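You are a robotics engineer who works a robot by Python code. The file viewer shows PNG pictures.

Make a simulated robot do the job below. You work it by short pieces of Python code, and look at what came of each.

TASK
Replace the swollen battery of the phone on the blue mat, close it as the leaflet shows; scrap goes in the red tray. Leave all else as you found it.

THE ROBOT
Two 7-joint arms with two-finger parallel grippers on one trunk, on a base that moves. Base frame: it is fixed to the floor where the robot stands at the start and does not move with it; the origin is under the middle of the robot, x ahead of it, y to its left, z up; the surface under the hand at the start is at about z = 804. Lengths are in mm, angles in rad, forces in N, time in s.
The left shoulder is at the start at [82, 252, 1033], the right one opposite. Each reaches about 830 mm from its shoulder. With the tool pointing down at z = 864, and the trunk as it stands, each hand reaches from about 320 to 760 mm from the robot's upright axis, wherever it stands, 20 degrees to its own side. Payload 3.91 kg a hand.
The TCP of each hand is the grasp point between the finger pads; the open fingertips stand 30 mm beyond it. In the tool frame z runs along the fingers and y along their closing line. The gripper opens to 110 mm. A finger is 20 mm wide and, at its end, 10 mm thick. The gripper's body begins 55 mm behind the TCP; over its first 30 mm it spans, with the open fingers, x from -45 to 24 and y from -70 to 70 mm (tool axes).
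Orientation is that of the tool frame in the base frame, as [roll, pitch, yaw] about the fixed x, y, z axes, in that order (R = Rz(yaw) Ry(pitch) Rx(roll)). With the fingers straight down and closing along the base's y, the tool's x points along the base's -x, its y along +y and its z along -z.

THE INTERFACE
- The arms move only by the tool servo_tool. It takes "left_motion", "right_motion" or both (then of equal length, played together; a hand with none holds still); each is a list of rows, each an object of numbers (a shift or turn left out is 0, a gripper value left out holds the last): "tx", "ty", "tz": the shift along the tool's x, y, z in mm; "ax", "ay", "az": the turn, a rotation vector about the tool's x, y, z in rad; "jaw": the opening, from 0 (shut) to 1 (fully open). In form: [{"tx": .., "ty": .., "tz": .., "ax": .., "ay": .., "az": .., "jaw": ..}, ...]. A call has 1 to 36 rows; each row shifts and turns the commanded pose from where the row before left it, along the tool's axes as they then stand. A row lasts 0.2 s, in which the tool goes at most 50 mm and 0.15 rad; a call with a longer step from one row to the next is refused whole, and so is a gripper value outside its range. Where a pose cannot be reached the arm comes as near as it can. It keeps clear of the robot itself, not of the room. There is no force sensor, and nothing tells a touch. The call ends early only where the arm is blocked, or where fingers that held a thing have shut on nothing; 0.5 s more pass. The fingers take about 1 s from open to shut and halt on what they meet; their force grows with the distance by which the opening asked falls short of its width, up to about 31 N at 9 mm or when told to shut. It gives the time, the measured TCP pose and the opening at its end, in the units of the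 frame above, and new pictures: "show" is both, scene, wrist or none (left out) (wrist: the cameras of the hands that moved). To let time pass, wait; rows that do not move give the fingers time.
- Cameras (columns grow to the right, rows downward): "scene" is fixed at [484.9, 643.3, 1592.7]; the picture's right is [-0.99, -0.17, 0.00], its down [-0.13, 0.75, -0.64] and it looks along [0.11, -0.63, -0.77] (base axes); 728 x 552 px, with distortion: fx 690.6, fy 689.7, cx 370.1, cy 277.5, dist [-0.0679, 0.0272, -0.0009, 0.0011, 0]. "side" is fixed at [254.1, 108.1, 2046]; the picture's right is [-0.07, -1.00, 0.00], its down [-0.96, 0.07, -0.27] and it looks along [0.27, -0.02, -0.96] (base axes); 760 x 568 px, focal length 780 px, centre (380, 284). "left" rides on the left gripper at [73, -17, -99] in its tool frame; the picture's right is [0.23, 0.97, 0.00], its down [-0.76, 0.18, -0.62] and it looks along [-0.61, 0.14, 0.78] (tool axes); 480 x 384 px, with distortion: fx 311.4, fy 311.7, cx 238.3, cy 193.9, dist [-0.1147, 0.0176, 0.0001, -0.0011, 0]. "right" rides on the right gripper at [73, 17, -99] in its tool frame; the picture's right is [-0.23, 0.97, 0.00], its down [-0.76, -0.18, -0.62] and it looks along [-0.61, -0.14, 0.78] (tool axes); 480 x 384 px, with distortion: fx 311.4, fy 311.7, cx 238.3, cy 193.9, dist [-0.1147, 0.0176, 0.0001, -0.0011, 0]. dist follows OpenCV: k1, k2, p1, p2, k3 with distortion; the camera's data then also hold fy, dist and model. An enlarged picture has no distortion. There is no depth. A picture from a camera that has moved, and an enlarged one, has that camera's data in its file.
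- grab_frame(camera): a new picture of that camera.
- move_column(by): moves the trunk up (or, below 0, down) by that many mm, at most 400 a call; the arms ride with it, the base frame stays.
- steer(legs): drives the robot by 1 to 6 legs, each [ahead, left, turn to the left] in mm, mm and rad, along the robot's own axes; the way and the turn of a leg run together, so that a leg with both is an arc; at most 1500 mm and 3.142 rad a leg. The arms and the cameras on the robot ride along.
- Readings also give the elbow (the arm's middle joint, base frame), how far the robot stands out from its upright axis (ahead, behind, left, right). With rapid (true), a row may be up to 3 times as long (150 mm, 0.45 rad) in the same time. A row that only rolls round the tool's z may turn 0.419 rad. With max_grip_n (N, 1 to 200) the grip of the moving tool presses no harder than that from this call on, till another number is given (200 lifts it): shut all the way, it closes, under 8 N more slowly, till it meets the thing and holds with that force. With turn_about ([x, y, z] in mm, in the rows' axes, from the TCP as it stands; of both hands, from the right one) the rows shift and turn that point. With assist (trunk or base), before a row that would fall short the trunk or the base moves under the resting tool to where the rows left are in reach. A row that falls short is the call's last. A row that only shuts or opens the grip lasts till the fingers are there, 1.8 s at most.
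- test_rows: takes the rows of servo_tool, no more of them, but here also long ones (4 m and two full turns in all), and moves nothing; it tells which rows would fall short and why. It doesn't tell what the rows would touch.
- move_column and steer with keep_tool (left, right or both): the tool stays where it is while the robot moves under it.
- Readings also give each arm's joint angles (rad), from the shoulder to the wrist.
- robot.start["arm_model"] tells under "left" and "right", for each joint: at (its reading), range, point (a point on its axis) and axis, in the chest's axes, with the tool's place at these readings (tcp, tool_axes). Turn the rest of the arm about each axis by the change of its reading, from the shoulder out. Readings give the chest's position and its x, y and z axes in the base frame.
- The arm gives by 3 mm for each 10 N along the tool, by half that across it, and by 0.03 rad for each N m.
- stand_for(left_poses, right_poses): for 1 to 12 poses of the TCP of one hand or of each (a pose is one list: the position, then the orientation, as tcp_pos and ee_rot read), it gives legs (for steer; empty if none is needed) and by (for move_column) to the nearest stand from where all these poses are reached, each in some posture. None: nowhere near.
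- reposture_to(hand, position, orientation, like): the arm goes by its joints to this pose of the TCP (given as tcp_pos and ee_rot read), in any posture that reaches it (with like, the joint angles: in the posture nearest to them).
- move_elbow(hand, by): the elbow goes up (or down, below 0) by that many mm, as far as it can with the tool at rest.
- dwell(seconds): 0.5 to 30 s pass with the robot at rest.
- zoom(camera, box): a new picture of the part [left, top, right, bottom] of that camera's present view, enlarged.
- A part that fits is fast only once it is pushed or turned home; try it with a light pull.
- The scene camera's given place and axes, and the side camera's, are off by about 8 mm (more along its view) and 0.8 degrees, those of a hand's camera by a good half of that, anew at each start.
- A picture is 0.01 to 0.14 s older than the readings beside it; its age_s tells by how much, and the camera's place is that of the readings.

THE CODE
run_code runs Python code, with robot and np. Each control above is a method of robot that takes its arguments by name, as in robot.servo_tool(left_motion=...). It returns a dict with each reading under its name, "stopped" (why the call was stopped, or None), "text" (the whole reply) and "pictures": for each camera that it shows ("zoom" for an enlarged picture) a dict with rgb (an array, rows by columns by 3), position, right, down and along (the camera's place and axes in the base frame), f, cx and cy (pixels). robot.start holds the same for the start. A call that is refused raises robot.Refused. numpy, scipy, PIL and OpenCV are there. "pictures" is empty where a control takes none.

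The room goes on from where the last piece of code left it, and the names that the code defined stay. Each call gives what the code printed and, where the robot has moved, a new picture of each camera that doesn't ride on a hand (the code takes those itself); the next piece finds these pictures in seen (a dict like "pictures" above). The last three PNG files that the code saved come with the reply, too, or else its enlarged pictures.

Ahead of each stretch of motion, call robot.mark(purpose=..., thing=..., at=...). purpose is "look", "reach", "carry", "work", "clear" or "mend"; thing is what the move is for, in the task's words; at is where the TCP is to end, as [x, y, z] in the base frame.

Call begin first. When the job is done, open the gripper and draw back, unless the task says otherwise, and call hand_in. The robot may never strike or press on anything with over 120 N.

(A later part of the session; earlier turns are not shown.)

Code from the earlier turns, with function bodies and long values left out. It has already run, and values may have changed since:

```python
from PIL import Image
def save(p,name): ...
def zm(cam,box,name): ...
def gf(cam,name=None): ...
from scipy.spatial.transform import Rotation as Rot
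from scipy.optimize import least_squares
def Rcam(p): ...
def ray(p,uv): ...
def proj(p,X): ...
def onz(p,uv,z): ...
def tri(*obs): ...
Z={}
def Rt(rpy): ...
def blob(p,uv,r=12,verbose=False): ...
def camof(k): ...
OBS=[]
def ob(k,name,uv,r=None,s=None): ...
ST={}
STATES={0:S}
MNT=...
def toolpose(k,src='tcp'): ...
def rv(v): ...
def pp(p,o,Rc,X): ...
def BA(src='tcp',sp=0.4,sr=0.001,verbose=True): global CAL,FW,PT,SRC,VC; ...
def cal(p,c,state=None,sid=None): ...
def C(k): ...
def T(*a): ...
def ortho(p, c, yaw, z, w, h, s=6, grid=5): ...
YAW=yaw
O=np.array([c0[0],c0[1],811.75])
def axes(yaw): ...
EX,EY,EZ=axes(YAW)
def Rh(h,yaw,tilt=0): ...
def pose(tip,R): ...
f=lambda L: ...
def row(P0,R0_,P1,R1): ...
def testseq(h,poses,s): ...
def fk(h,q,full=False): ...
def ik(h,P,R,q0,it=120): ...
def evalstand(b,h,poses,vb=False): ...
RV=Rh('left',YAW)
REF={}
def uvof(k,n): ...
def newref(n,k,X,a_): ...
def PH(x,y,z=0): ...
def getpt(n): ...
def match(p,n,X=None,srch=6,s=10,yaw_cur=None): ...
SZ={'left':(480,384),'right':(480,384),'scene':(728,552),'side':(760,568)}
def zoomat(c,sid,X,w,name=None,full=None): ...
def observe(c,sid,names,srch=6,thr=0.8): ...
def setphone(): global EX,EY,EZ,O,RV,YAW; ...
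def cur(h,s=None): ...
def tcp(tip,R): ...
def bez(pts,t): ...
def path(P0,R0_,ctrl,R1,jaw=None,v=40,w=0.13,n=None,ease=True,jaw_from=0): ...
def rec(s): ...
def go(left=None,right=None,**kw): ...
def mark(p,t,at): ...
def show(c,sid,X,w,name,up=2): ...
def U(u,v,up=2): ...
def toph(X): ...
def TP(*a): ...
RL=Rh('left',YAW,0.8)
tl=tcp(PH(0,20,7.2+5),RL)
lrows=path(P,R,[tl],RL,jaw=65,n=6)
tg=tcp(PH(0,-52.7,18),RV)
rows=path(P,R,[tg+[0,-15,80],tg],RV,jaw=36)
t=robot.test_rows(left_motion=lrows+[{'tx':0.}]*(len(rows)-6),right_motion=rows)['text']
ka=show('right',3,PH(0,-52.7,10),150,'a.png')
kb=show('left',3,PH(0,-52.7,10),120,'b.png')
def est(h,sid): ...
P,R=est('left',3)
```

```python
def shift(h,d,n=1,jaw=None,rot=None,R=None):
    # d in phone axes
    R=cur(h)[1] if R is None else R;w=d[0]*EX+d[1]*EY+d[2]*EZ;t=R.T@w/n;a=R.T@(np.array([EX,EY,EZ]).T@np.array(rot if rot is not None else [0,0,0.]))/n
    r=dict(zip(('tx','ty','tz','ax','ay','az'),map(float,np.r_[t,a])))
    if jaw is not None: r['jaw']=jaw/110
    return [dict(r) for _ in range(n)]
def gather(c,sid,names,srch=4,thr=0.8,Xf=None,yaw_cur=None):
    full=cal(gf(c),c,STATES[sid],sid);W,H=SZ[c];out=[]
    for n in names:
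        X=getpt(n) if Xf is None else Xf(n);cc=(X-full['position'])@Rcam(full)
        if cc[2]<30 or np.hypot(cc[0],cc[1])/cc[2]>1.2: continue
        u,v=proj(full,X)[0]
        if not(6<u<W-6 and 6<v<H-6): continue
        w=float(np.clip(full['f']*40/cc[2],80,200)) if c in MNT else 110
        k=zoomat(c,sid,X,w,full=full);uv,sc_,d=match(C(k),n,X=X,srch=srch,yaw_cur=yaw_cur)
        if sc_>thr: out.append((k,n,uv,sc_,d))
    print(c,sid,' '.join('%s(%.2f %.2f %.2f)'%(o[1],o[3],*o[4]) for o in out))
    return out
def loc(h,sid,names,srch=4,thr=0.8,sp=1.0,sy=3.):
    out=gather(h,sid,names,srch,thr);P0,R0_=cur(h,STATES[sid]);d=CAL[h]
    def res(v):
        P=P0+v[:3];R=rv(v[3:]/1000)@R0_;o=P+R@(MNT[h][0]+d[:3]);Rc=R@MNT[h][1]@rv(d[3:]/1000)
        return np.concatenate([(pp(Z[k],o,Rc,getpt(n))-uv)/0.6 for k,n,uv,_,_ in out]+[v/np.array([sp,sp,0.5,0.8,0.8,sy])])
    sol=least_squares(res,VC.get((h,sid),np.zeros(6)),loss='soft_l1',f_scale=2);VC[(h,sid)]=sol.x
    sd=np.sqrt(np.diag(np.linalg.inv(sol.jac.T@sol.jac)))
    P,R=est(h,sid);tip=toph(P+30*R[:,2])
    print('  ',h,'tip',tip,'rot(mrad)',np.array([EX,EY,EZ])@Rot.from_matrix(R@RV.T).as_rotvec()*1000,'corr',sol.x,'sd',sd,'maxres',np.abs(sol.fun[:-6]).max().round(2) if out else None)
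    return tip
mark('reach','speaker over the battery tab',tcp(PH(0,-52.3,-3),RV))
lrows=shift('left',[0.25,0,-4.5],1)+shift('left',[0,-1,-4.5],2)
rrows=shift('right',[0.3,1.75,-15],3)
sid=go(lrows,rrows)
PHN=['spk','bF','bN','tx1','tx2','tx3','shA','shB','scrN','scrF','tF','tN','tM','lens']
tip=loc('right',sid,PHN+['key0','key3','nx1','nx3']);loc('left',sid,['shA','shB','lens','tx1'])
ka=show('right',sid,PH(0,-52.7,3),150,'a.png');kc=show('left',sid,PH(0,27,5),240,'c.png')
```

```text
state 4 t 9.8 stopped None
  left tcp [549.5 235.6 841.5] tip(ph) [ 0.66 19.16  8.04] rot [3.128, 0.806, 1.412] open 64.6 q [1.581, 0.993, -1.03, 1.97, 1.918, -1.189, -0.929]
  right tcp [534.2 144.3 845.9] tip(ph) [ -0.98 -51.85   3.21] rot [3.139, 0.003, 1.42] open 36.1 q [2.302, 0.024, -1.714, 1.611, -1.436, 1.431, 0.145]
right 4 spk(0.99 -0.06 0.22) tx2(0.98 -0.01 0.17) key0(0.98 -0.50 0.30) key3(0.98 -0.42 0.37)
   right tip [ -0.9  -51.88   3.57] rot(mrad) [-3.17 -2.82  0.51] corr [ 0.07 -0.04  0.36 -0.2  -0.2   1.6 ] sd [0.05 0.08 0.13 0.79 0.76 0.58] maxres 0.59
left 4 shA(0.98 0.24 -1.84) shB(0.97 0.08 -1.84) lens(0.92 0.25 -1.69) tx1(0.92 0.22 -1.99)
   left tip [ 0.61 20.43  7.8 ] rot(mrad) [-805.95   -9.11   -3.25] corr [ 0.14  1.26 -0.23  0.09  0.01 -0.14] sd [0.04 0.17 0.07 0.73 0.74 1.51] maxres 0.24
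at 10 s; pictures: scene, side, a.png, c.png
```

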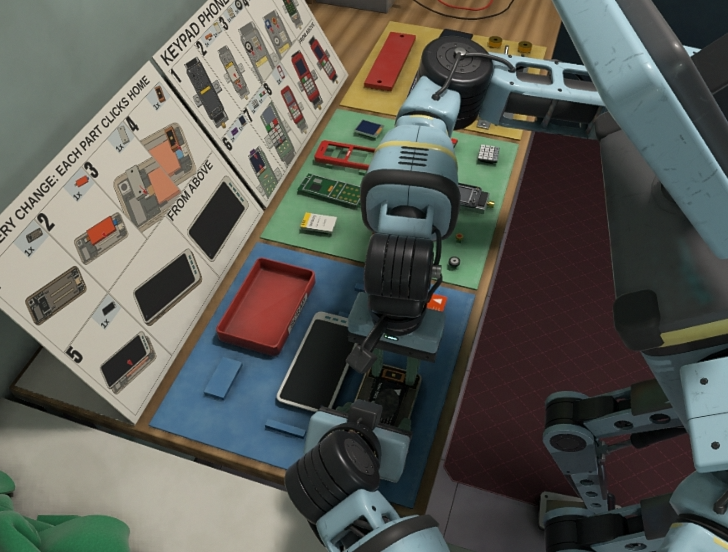

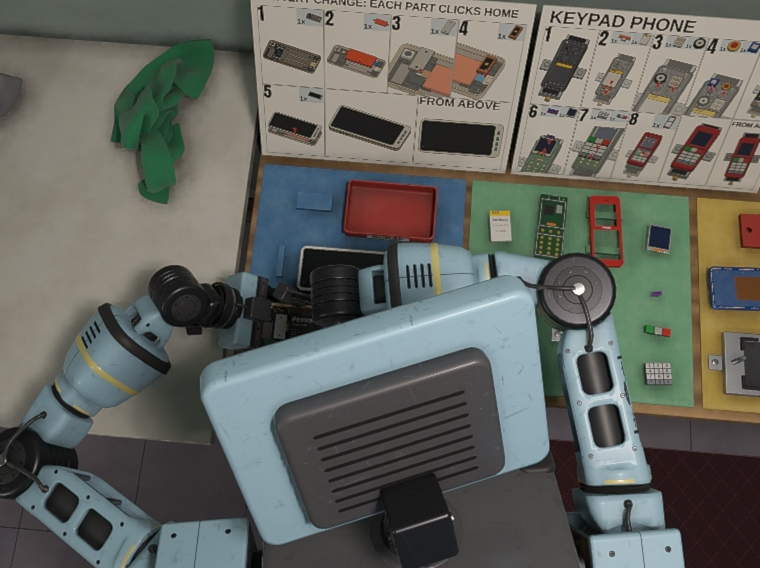

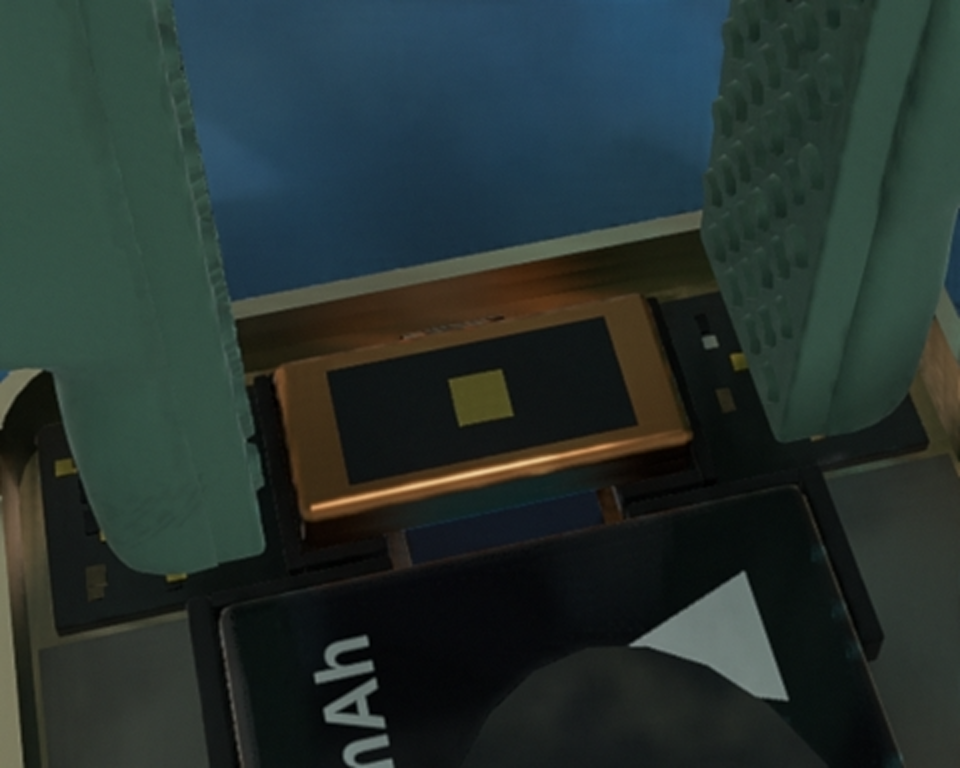

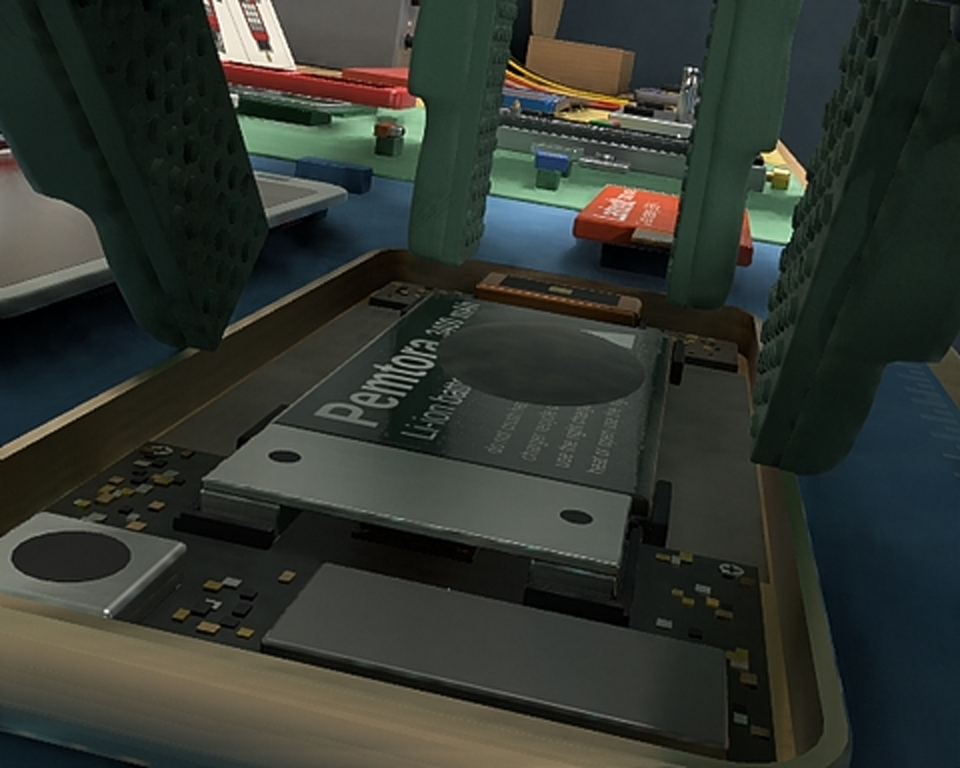

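```python
sid=go(None,shift('right',[0.8,-0.4,-2.5],1)+shift('right',[0,0,-4.0],2)+[{'jaw':0.}],max_grip_n=20)
tip=loc('right',sid,PHN)
ka=show('right',sid,PH(0,-52.7,0),150,'a.png');kc=show('left',sid,PH(0,-52.7,0),120,'c.png')
```

```text
state 5 t 11.2 stopped None
  left tcp [549.6 235.7 841.4] tip(ph) [ 0.75 19.25  7.96] rot [3.128, 0.807, 1.412] open 64.6 q [1.581, 0.993, -1.03, 1.97, 1.92, -1.189, -0.929]
  right tcp [533.8 143.8 839.6] tip(ph) [ -1.3  -52.34  -3.09] rot [3.139, 0.001, 1.42] open 29.2 q [2.293, 0.023, -1.721, 1.609, -1.449, 1.422, 0.147]
right 5 spk(0.99 -1.22 -0.08) tx2(0.98 -1.20 -0.20)
   right tip [ -0.06 -52.08  -2.85] rot(mrad) [-1.04 -2.58  0.55] corr [ 1.27  0.07  0.24 -0.03  0.02  1.64] sd [0.07 0.16 0.3  0.8  0.8  2.15] maxres 0.43
at 11 s; pictures: scene, side, a.png, c.png
```

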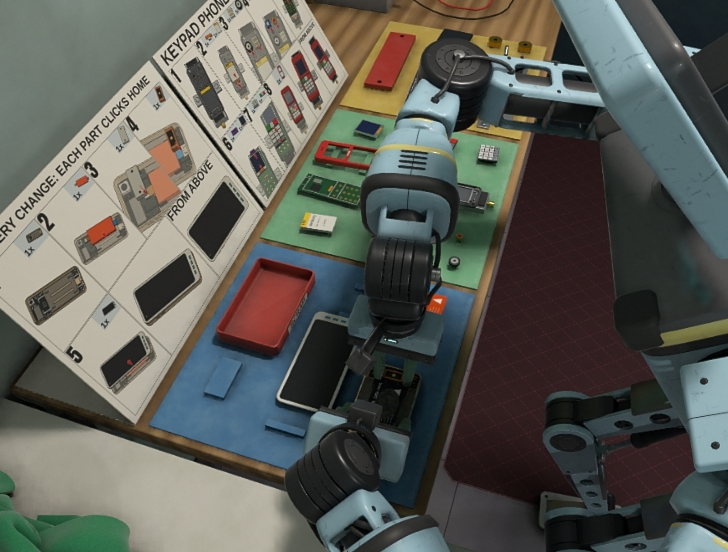

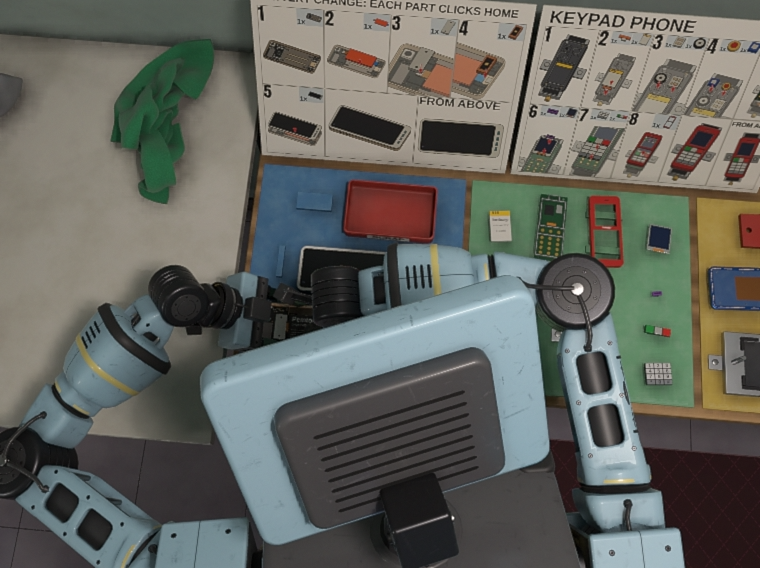

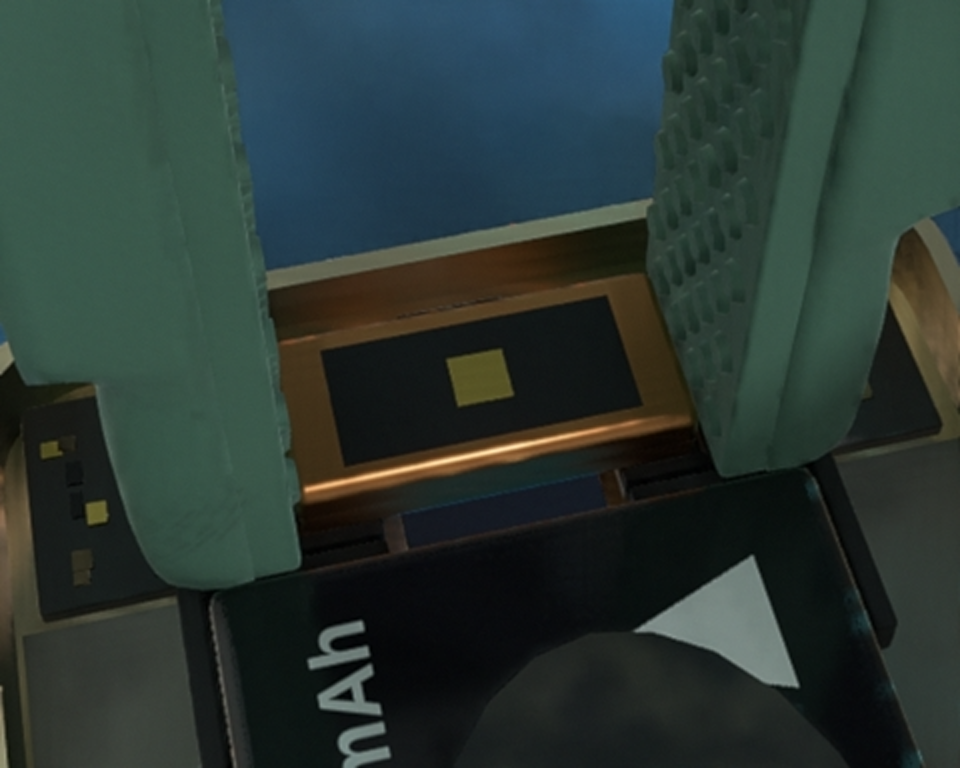

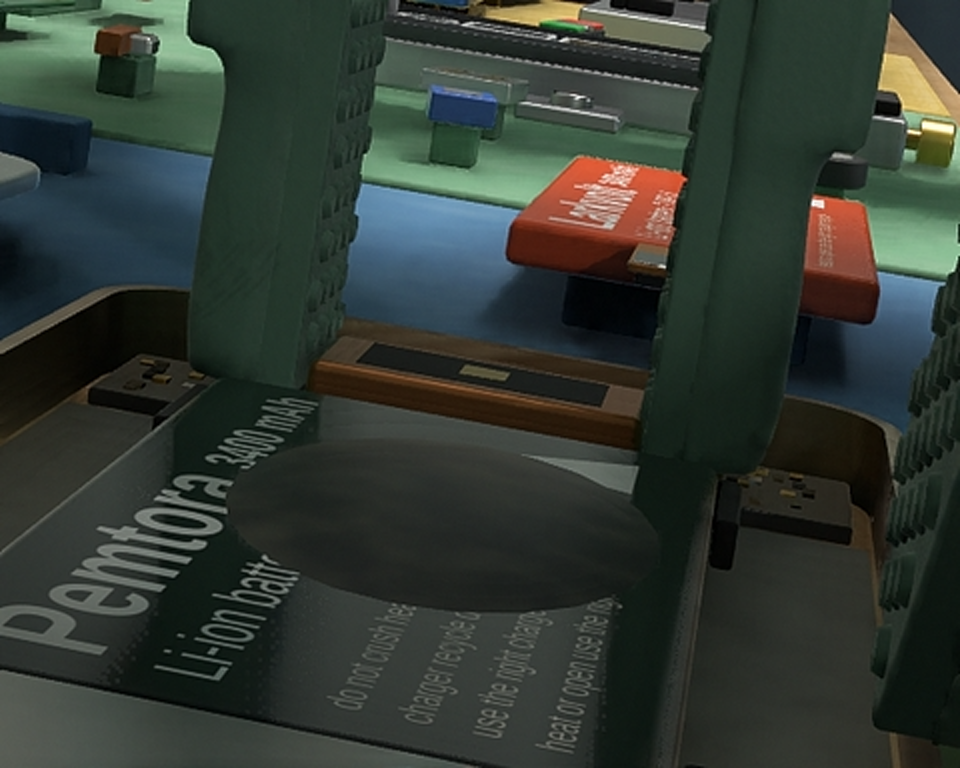

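```python
K_SP_GRIP=ka
mark('work','speaker over the battery tab',tcp(PH(0,-52.1,4),RV))
sid=go(None,shift('right',[0,0,7],6))
tip=loc('right',sid,[n for n in PHN if n!='spk']);gather('right',sid,['spk','key0','key3'],srch=8)
ka=show('right',sid,PH(0,-52.7,0),150,'a.png');kc=show('left',sid,PH(0,-52.7,0),120,'c.png')
```

```text
state 6 t 12.7 stopped None
  left tcp [549.5 235.7 841.4] tip(ph) [ 0.65 19.24  7.96] rot [3.128, 0.807, 1.412] open 64.6 q [1.581, 0.993, -1.03, 1.97, 1.918, -1.189, -0.929]
  right tcp [533.5 143.7 847.7] tip(ph) [ -1.58 -52.48   5.01] rot [3.139, 0.001, 1.422] open 29.2 q [2.304, 0.026, -1.71, 1.611, -1.438, 1.433, 0.145]
right 6 tx2(0.97 -1.62 -0.86)
   right tip [  0.03 -51.66   4.93] rot(mrad) [-0.99 -2.62  0.77] corr [ 1.72  0.57 -0.08  0.01 -0.03 -0.13] sd [0.09 0.21 0.49 0.8  0.8  3.  ] maxres 0.05
right 6 spk(0.98 -1.00 -4.34) key0(0.98 0.66 -0.11) key3(0.96 0.50 -0.13)
at 13 s; pictures: scene, side, a.png, c.png
```

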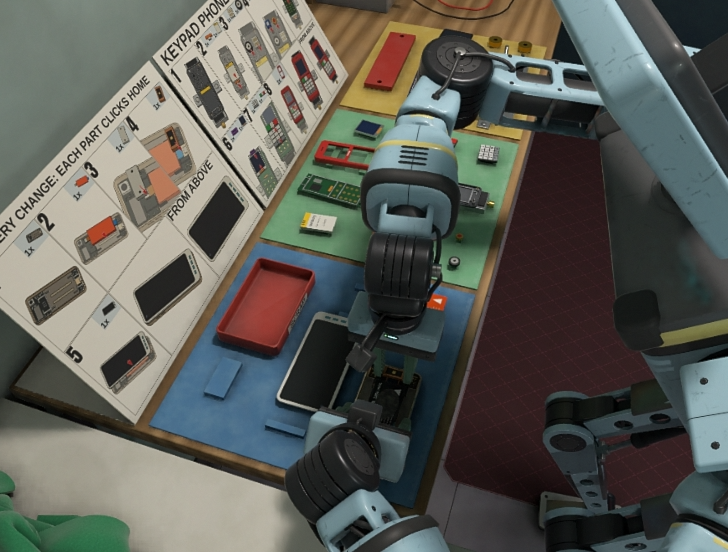

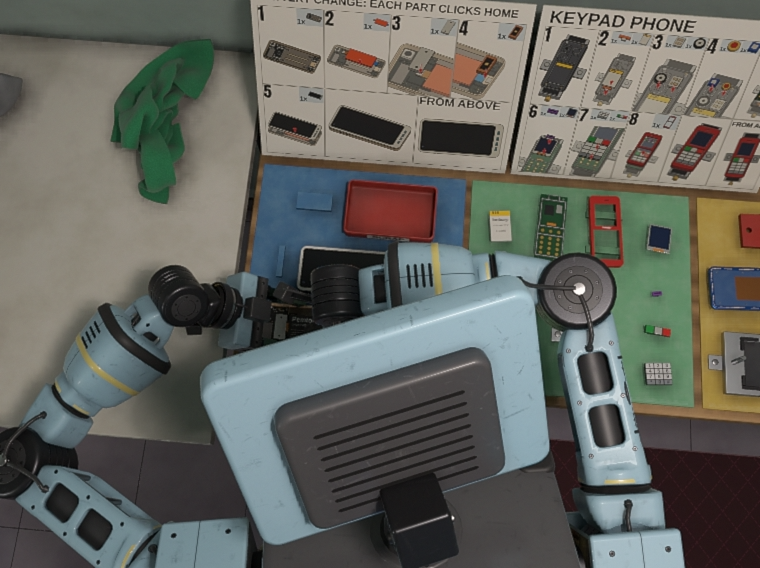

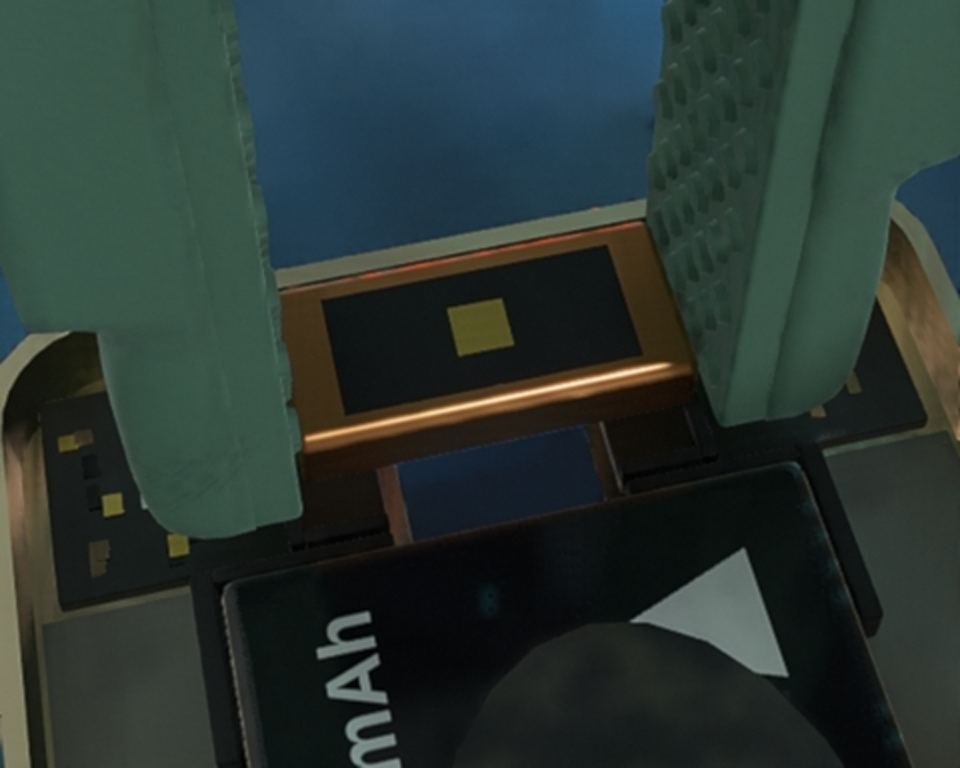

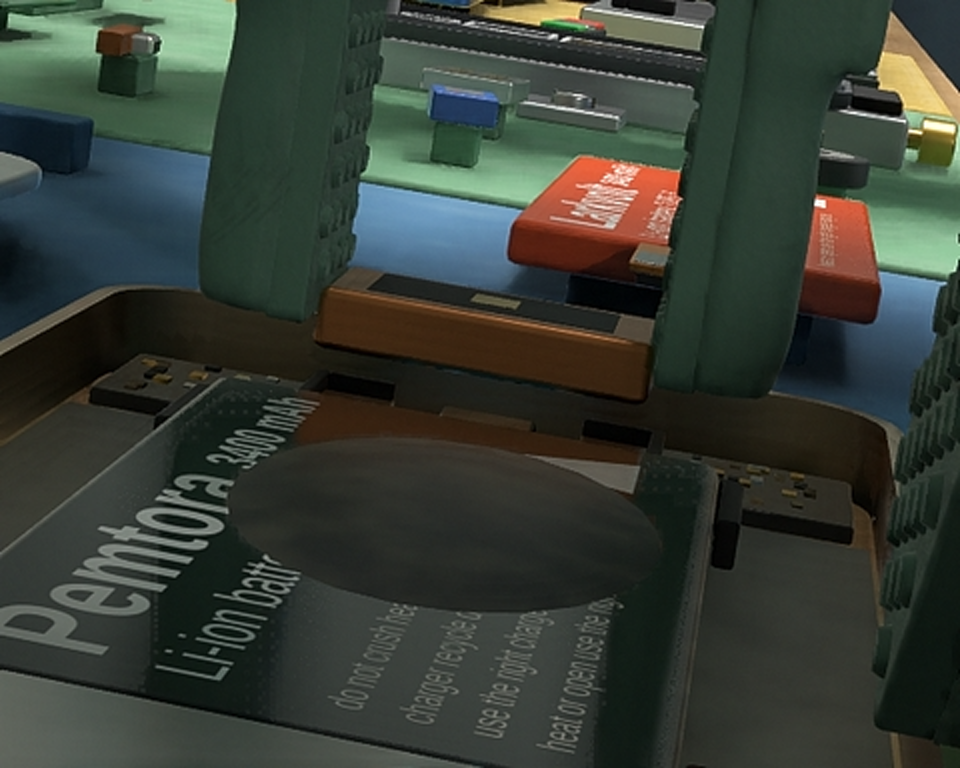

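```python
def fktip(h,sid):
    s=STATES[sid];P,R=fk(h,s[h+'_joint angles']);cr=np.array(s['chest axes']).T;return toph(cr@(P+30*R[:,2])+np.array([156,71.3,1044.4]))
for i in range(3,7): print(i,fktip('right',i),fktip('left',i),STATES[i]['chest position'],STATES[i]['chest axes'][0],STATES[i]['robot x, y, heading'])
def ony(p,uv,y):
    o,d=ray(p,uv);return toph(o+d*(y-(o-O)@EY)/(d@EY))
print('spk face',[ony(C(kc),U(*uv),-45.8) for uv in ((480,317),(480,371),(480,377))])
def rest3():
    a=[T(('scene_bat',(100,81)),('r_scr',(57,213))),T(('scene_bat',(182,98)),('r_scr',(53,142))),T(('scene_bat',(173,129)),('r_scr',(88,140))),T(('scene_bat',(89,111)),('r_scr',(90,211)))]
    print(a);return np.mean([x[0] for x in a],0)
R3=rest3();print(R3)
print('green mat',T(('side_grn',(6,483)),('scene_grn',(713,544))))
print('bar',[onz(C('side_scr'),uv,811.4) for uv in ((50,150),(84,152),(65,319),(30,317))])
gather('scene',6,PHN+['key0','key3','dot'],srch=3)
show('scene',6,PH(0,-30,0),110,'a.png')
```

```text
3 [  0.17 -53.45  18.02] [-0.54 21.15 12.11] [156.5, 71.3, 1044.8] [0.8298, -0.0001, -0.5581] [94.2, 69.0, -0.006]
4 [ -0.92 -51.37   2.67] [ 1.06 21.28  7.25] [156.3, 69.6, 1044.8] [0.83, 0.0001, -0.5577] [94.2, 69.0, -0.006]
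5 [  0.47 -50.77  -2.87] [ 0.82 21.01  7.48] [156.4, 69.6, 1044.8] [0.83, 0.0, -0.5577] [94.2, 69.0, -0.006]
6 [  0.43 -51.25   4.81] [ 1.09 21.23  7.25] [156.4, 69.6, 1044.7] [0.83, 0.0, -0.5577] [94.2, 69.0, -0.006]
spk face [array([  0.  , -45.8 ,   6.82]), array([ -0.72, -45.8 ,   2.14]), array([ -0.8 , -45.8 ,   1.62])]
[(array([612.34, -11.83, 811.2 ]), array([0.16, 0.16])), (array([590.74,  -8.49, 811.93]), array([0.35, 0.35])), (array([591.91,   1.03, 811.6 ]), array([0.21, 0.21])), (array([613.8 ,  -2.57, 810.61]), array([0.52, 0.52]))]
[602.2   -5.46 811.34]
green mat (array([430.58, -34.31, 803.74]), array([0.56, 0.56]))
bar [array([689.35, 243.69, 811.4 ]), array([687.92, 233.32, 811.4 ]), array([634.96, 241.33, 811.4 ]), array([636.39, 251.89, 811.4 ])]
scene 6 tx2(0.99 -0.28 -0.11) key0(0.98 -0.05 0.05)
at 13 s; pictures: a.png
```

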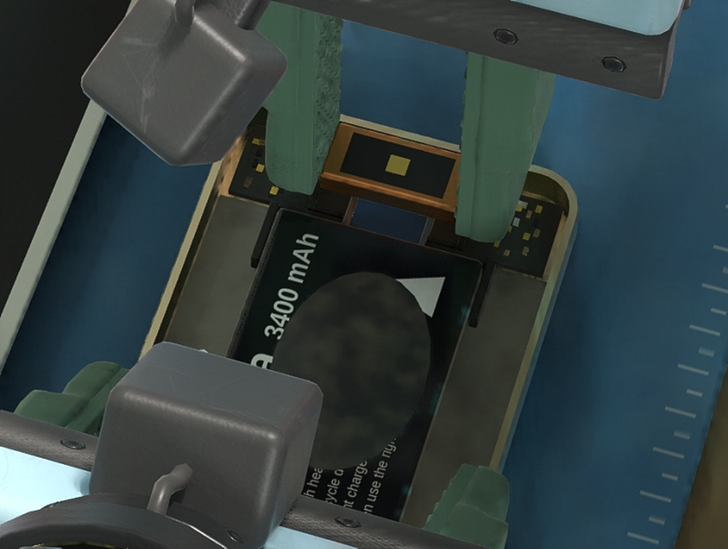

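```python
P,R=est('right',6);tg=tcp([R3[0],R3[1],818],RV)+0.6*EY
mark('carry','speaker, to its rest',tg-[0,0,4])
sid=go(None,path(P,R,[P+[0,0,40],tg+[0,0,40],tg],RV,v=30))
loc('right',sid,['key0','key1','key2','key3','nx2','ntA','g1','g3']);print(est('right',sid))
ka=show('right',sid,R3,150,'a.png');kb=show('left',sid,R3,80,'b.png');kc=show('scene',sid,R3,100,'c.png')
```

```text
state 7 t 14.7 stopped None
  left tcp [549.5 235.7 841.4] tip(ph) [ 0.65 19.24  7.96] rot [3.128, 0.807, 1.412] open 64.6 q [1.581, 0.993, -1.03, 1.97, 1.92, -1.189, -0.929]
  right tcp [601.7  -5.8 846.4] tip(ph) [  88.15 -190.14    3.71] rot [3.139, 0.001, 1.422] open 29.2 q [2.285, 0.421, -1.717, 1.723, -1.478, 1.461, -0.133]
right 7 nx2(0.98 0.96 0.11) ntA(0.99 0.97 0.06)
   right tip [  87.38 -190.16    3.91] rot(mrad) [-1.   -2.55  0.22] corr [-0.76  0.09  0.2   0.    0.04 -0.68] sd [0.39 0.33 0.38 0.8  0.79 2.6 ] maxres 0.31
(array([600.94,  -5.71, 846.6 ]), array([[ 0.15,  0.99,  0.  ],
       [ 0.99, -0.15, -0.  ],
       [-0.  ,  0.  , -1.  ]]))
at 15 s; pictures: scene, side, a.png, b.png, c.png
```

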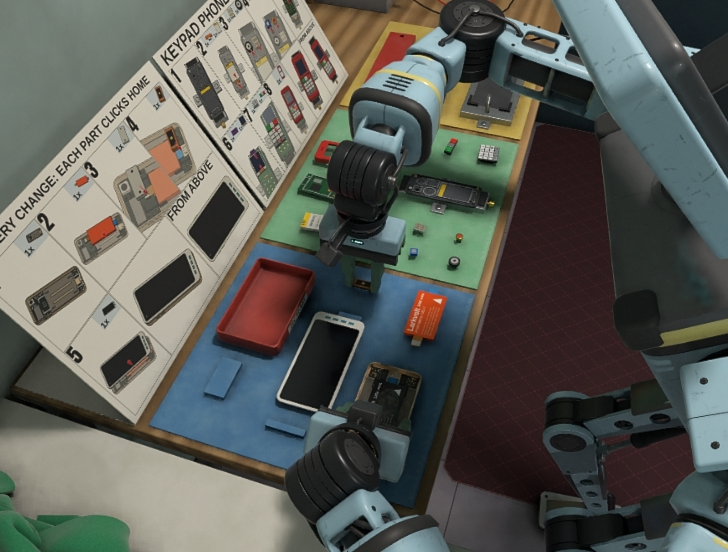

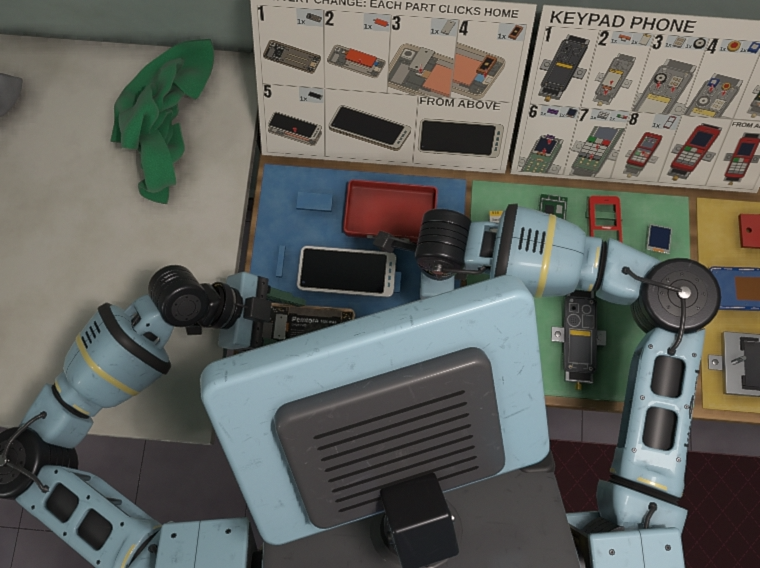

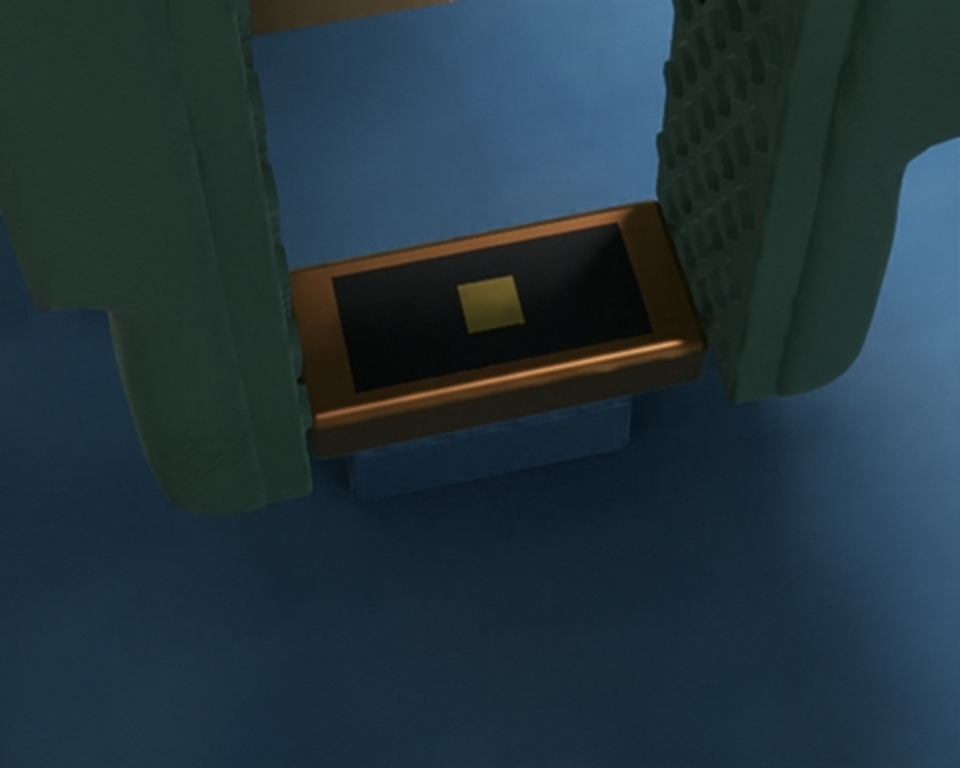

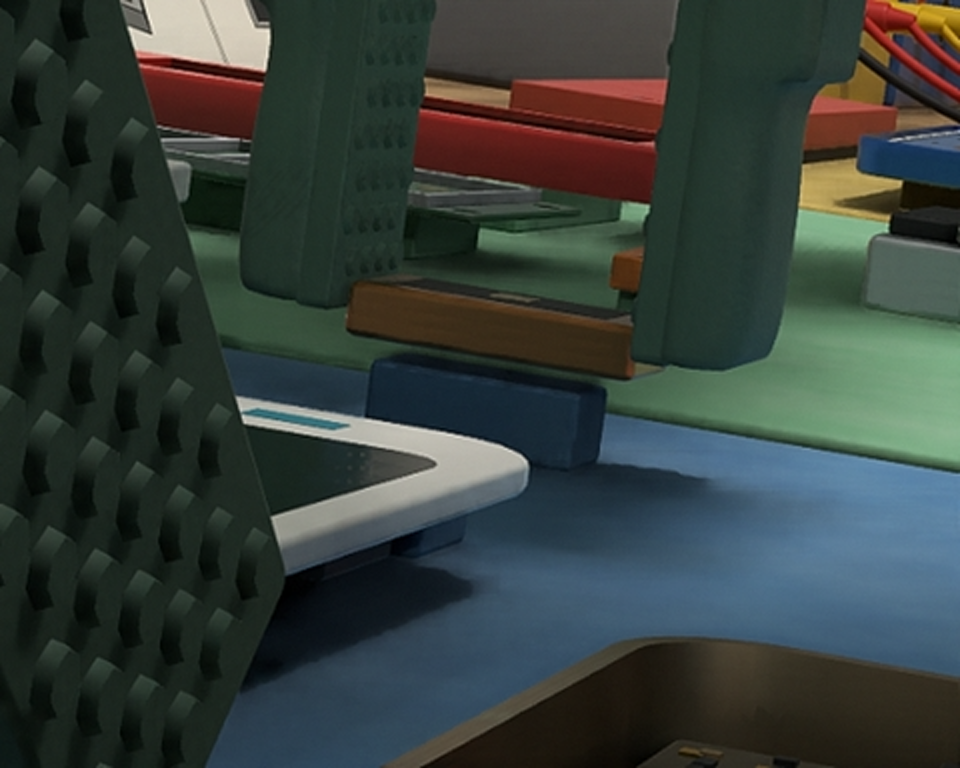

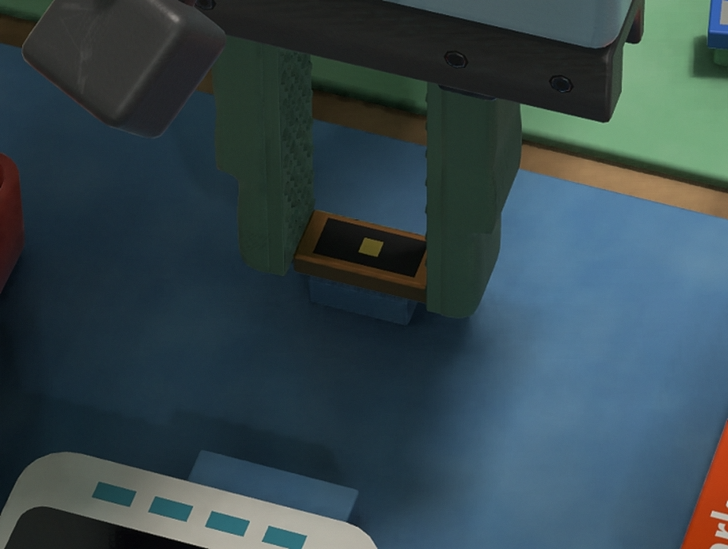

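```python
sid=go(None,shift('right',[1,1,-1.5],1)+shift('right',[0,0,-1.5],1)+[{'tx':0.},{'jaw':38/110}])
SP_REST_SID=sid;loc('right',sid,['nx2','ntA'])
kc=show('scene',sid,R3,100,'c.png');K_SP_REST=kc
RR=Rh('left',YAW,-0.9)
P,R=est('right',sid);tg=tcp(PH(0,-15,7.8+0.7+5),RR)
r1=path(P,R,[P+[0,0,16]],R,n=1);P1=P+[0,0,16]
rrows=r1+path(P1,R,[P1+[0,0,25],tg+[0,-20,35],tg],RR,jaw=65,v=30)
P,R=cur('left');P=P-[0,0,0];tl=tcp(PH(0,52.7,14),RV)
l1=path(P,R,[P+[0,0,16]],R,n=1);P1=P+[0,0,16]
lrows=l1+path(P1,R,[P1+[0,8,12],tl+[0,0,15],tl],RV,jaw=47,n=len(rrows)-1,jaw_from=0.2)
t=robot.test_rows(left_motion=lrows,right_motion=rrows)['text'];print(t,len(rrows))
```

```text
state 8 t 15.8 stopped None
  left tcp [549.5 235.7 841.4] tip(ph) [ 0.65 19.24  7.96] rot [3.128, 0.807, 1.412] open 64.6 q [1.581, 0.993, -1.03, 1.97, 1.92, -1.189, -0.929]
  right tcp [601.8  -4.7 843.8] tip(ph) [  88.08 -189.04    1.11] rot [3.139, 0.001, 1.422] open 37.9 q [2.279, 0.415, -1.719, 1.716, -1.484, 1.457, -0.136]
right 8 nx2(0.99 -1.01 -0.33) ntA(0.99 -1.11 -0.40)
   right tip [  88.85 -188.96    0.82] rot(mrad) [-1.   -2.74  0.11] corr [ 0.77 -0.03 -0.29 -0.02 -0.15 -0.79] sd [0.4  0.34 0.38 0.8  0.79 2.62] maxres 0.55
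every row is in reach 10
at 16 s; pictures: scene, side, c.png
```

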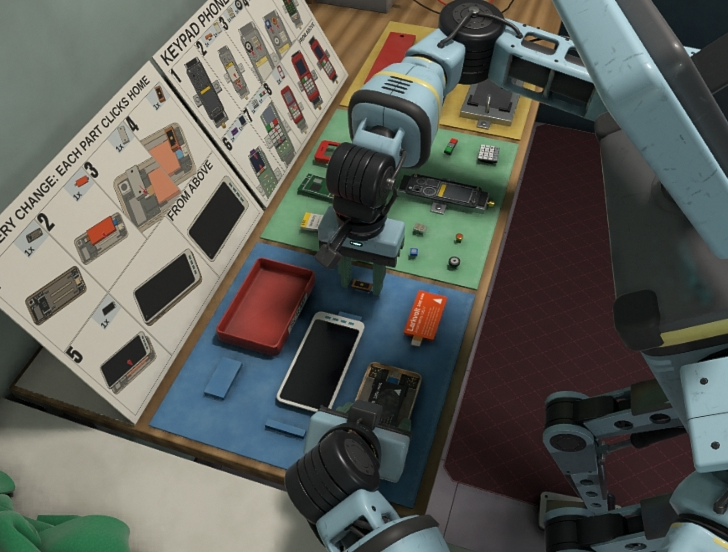

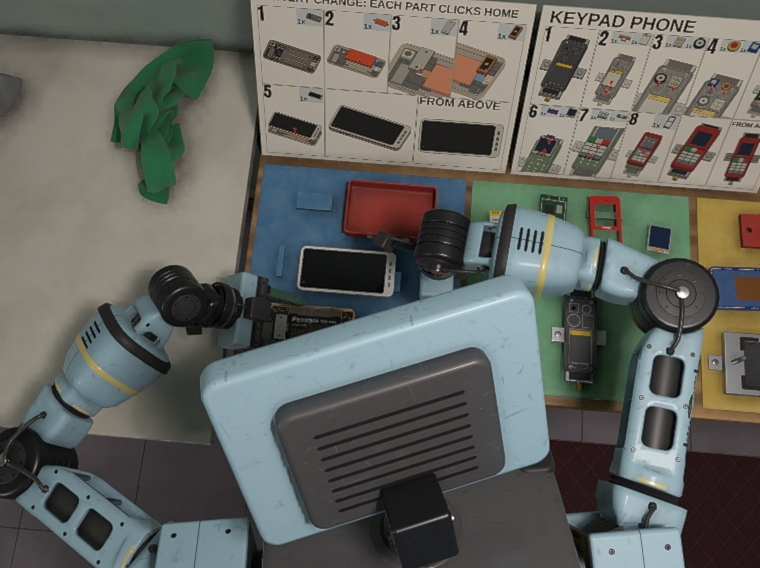

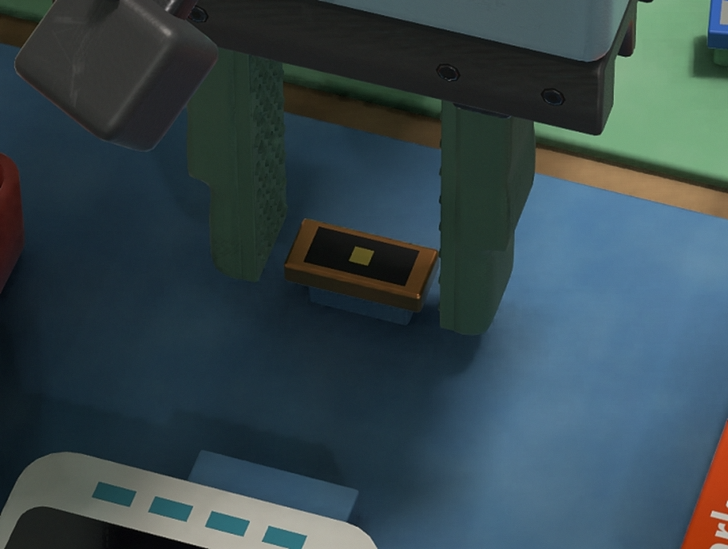

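```python
mark('reach','shield plate over the battery plug',tl)
sid=go(lrows,rrows)
PHN.remove('spk')
observe('left',sid,['dot','key0','key3','nx1','nx3']);observe('right',sid,['dot','key0','key3','nx1','nx3'])
loc('left',sid,PHN);loc('right',sid,PHN)
ka=show('left',sid,PH(0,52.7,5),170,'a.png');kb=show('right',sid,PH(0,0,5),400,'b.png')
```

```text
state 9 t 18.4 stopped None
  left tcp [550.1 248.  851.6] tip(ph) [-1.   53.37  8.91] rot [-3.135, -0.007, 1.421] open 47.0 q [1.965, 0.744, -1.304, 2.039, 1.503, -1.763, -0.45]
  right tcp [536.6 157.3 846.9] tip(ph) [ -0.61 -15.06  15.54] rot [3.141, -0.899, 1.421] open 65.3 q [1.953, 0.44, -1.56, 1.991, -1.936, 0.686, 0.204]
left 9 dot(0.84 -1.4 0.9)
right 9 dot(0.99 -0.1 0.4)
left 9 tx1(0.98 -0.87 0.78) tx3(0.87 -0.58 0.86) shA(0.94 -0.78 0.55) shB(0.96 -0.50 0.61) tF(0.81 -0.90 0.43) tM(0.95 -0.70 0.31) lens(0.96 -0.84 0.22)
   left tip [-0.56 53.54 10.35] rot(mrad) [6.92 6.63 2.27] corr [ 0.46  0.11  1.44 -0.07  0.04  2.35] sd [0.04 0.07 0.13 0.78 0.78 0.94] maxres 0.57
right 9 bF(0.96 -0.79 -0.33) bN(0.95 -1.13 -0.20) tx1(0.99 -0.70 0.34) tx2(0.97 -0.81 -0.16) tx3(0.91 -0.85 0.39) shA(0.99 -0.61 0.53) shB(0.95 -0.79 0.57) scrN(0.91 -0.98 0.44) scrF(0.93 -0.45 0.22) tN(0.84 -0.92 0.68) tM(0.90 -0.62 0.71)
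   right tip [  0.14 -14.69  14.43] rot(mrad) [898.55   0.3    1.94] corr [ 0.84  0.26 -1.09 -0.47 -0.11  2.38] sd [0.04 0.04 0.09 0.73 0.74 0.37] maxres 2.04
at 18 s; pictures: scene, side, a.png, b.png
```

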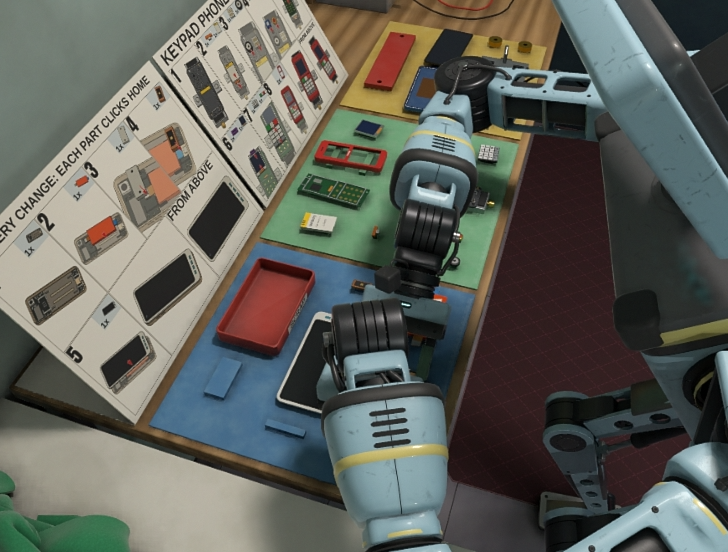

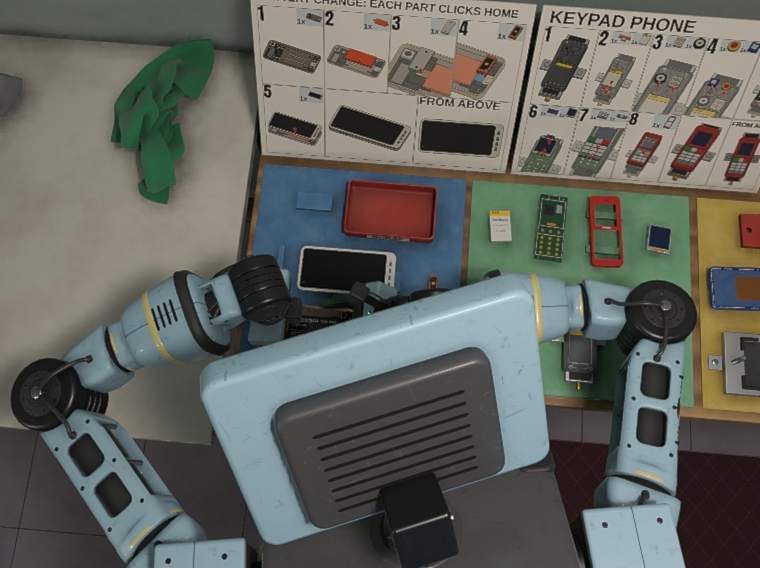

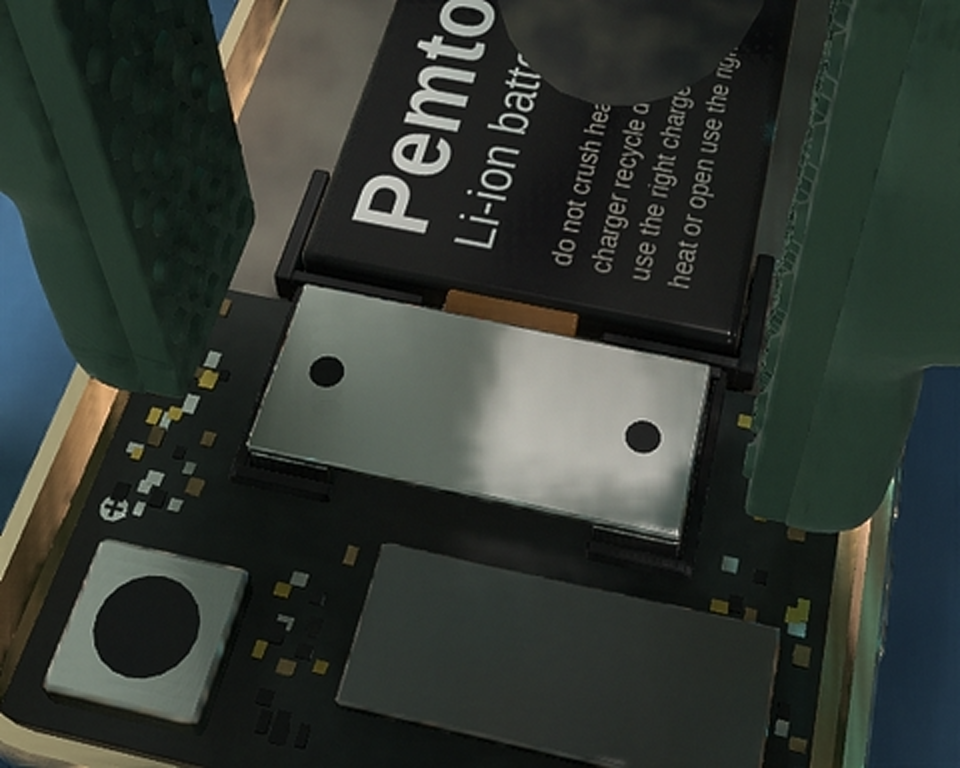

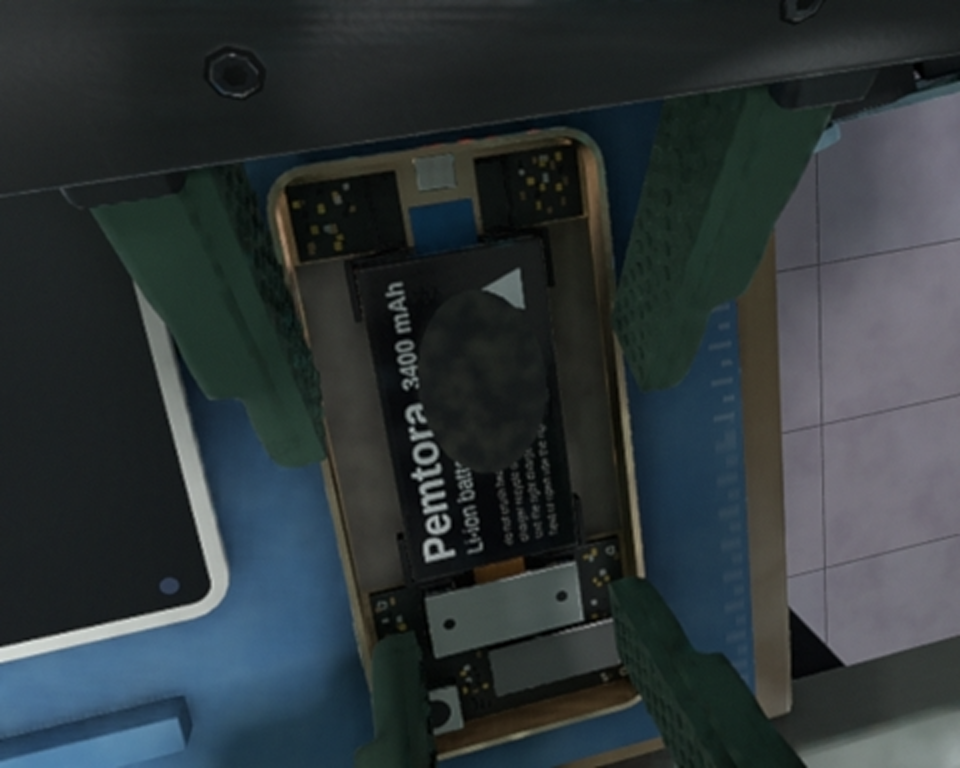

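```python
OBS[:]=[o for o in OBS if ST[o[0]]<9]
mark('reach','shield plate over the battery plug',tcp(PH(0,52.9,-3),RV))
rrows=shift('right',[-0.1,0,-5.5],2)+shift('right',[0,1,-4.9],2)
lrows=shift('left',[0.36,-0.4,-8],2,jaw=43.9,rot=[-.0069,-.0066,-.0023])+shift('left',[0,0,-5.2],3,R=RV)
sid=go(lrows,rrows)
loc('left',sid,PHN);loc('right',sid,PHN)
ka=show('left',sid,PH(0,52.7,0),190,'a.png');kb=show('right',sid,PH(0,52.7,0),160,'b.png')
```

```text
state 10 t 19.9 stopped None
  left tcp [550.2 246.8 840.7] tip(ph) [-0.69 51.89 -1.99] rot [-3.136, 0.003, 1.42] open 43.8 q [1.937, 0.747, -1.314, 2.039, 1.475, -1.737, -0.459]
  right tcp [537.8 157.8 839.4] tip(ph) [  0.65 -14.2    8.27] rot [3.126, -0.909, 1.434] open 65.3 q [1.932, 0.44, -1.564, 1.988, -1.963, 0.674, 0.201]
left 10 tx1(0.98 -0.71 -1.30) tx3(0.87 -0.86 -1.18) shA(0.86 -0.56 -1.13) shB(0.85 -0.72 -1.02) tM(0.94 -0.56 -0.98) lens(0.94 -0.51 -1.01)
   left tip [ 0.09 52.59 -2.67] rot(mrad) [-2.8   5.57  2.16] corr [ 0.88  0.56 -0.67  0.2  -0.05  3.26] sd [0.04 0.07 0.13 0.79 0.79 0.98] maxres 0.9
right 10 bF(0.96 -0.26 -0.30) bN(0.95 -0.26 -0.21) tx1(0.98 -0.15 -0.15) tx2(0.97 -0.23 -0.28) tx3(0.91 -0.16 -0.08) shA(0.99 -0.09 -0.10) shB(0.98 -0.16 -0.02) tM(0.90 -0.10 0.01)
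   right tip [  0.84 -13.92   8.06] rot(mrad) [908.39  -8.04   6.23] corr [ 0.27  0.26 -0.2  -0.67  0.06  1.39] sd [0.04 0.04 0.09 0.76 0.77 0.41] maxres 0.81
at 20 s; pictures: scene, side, a.png, b.png
```

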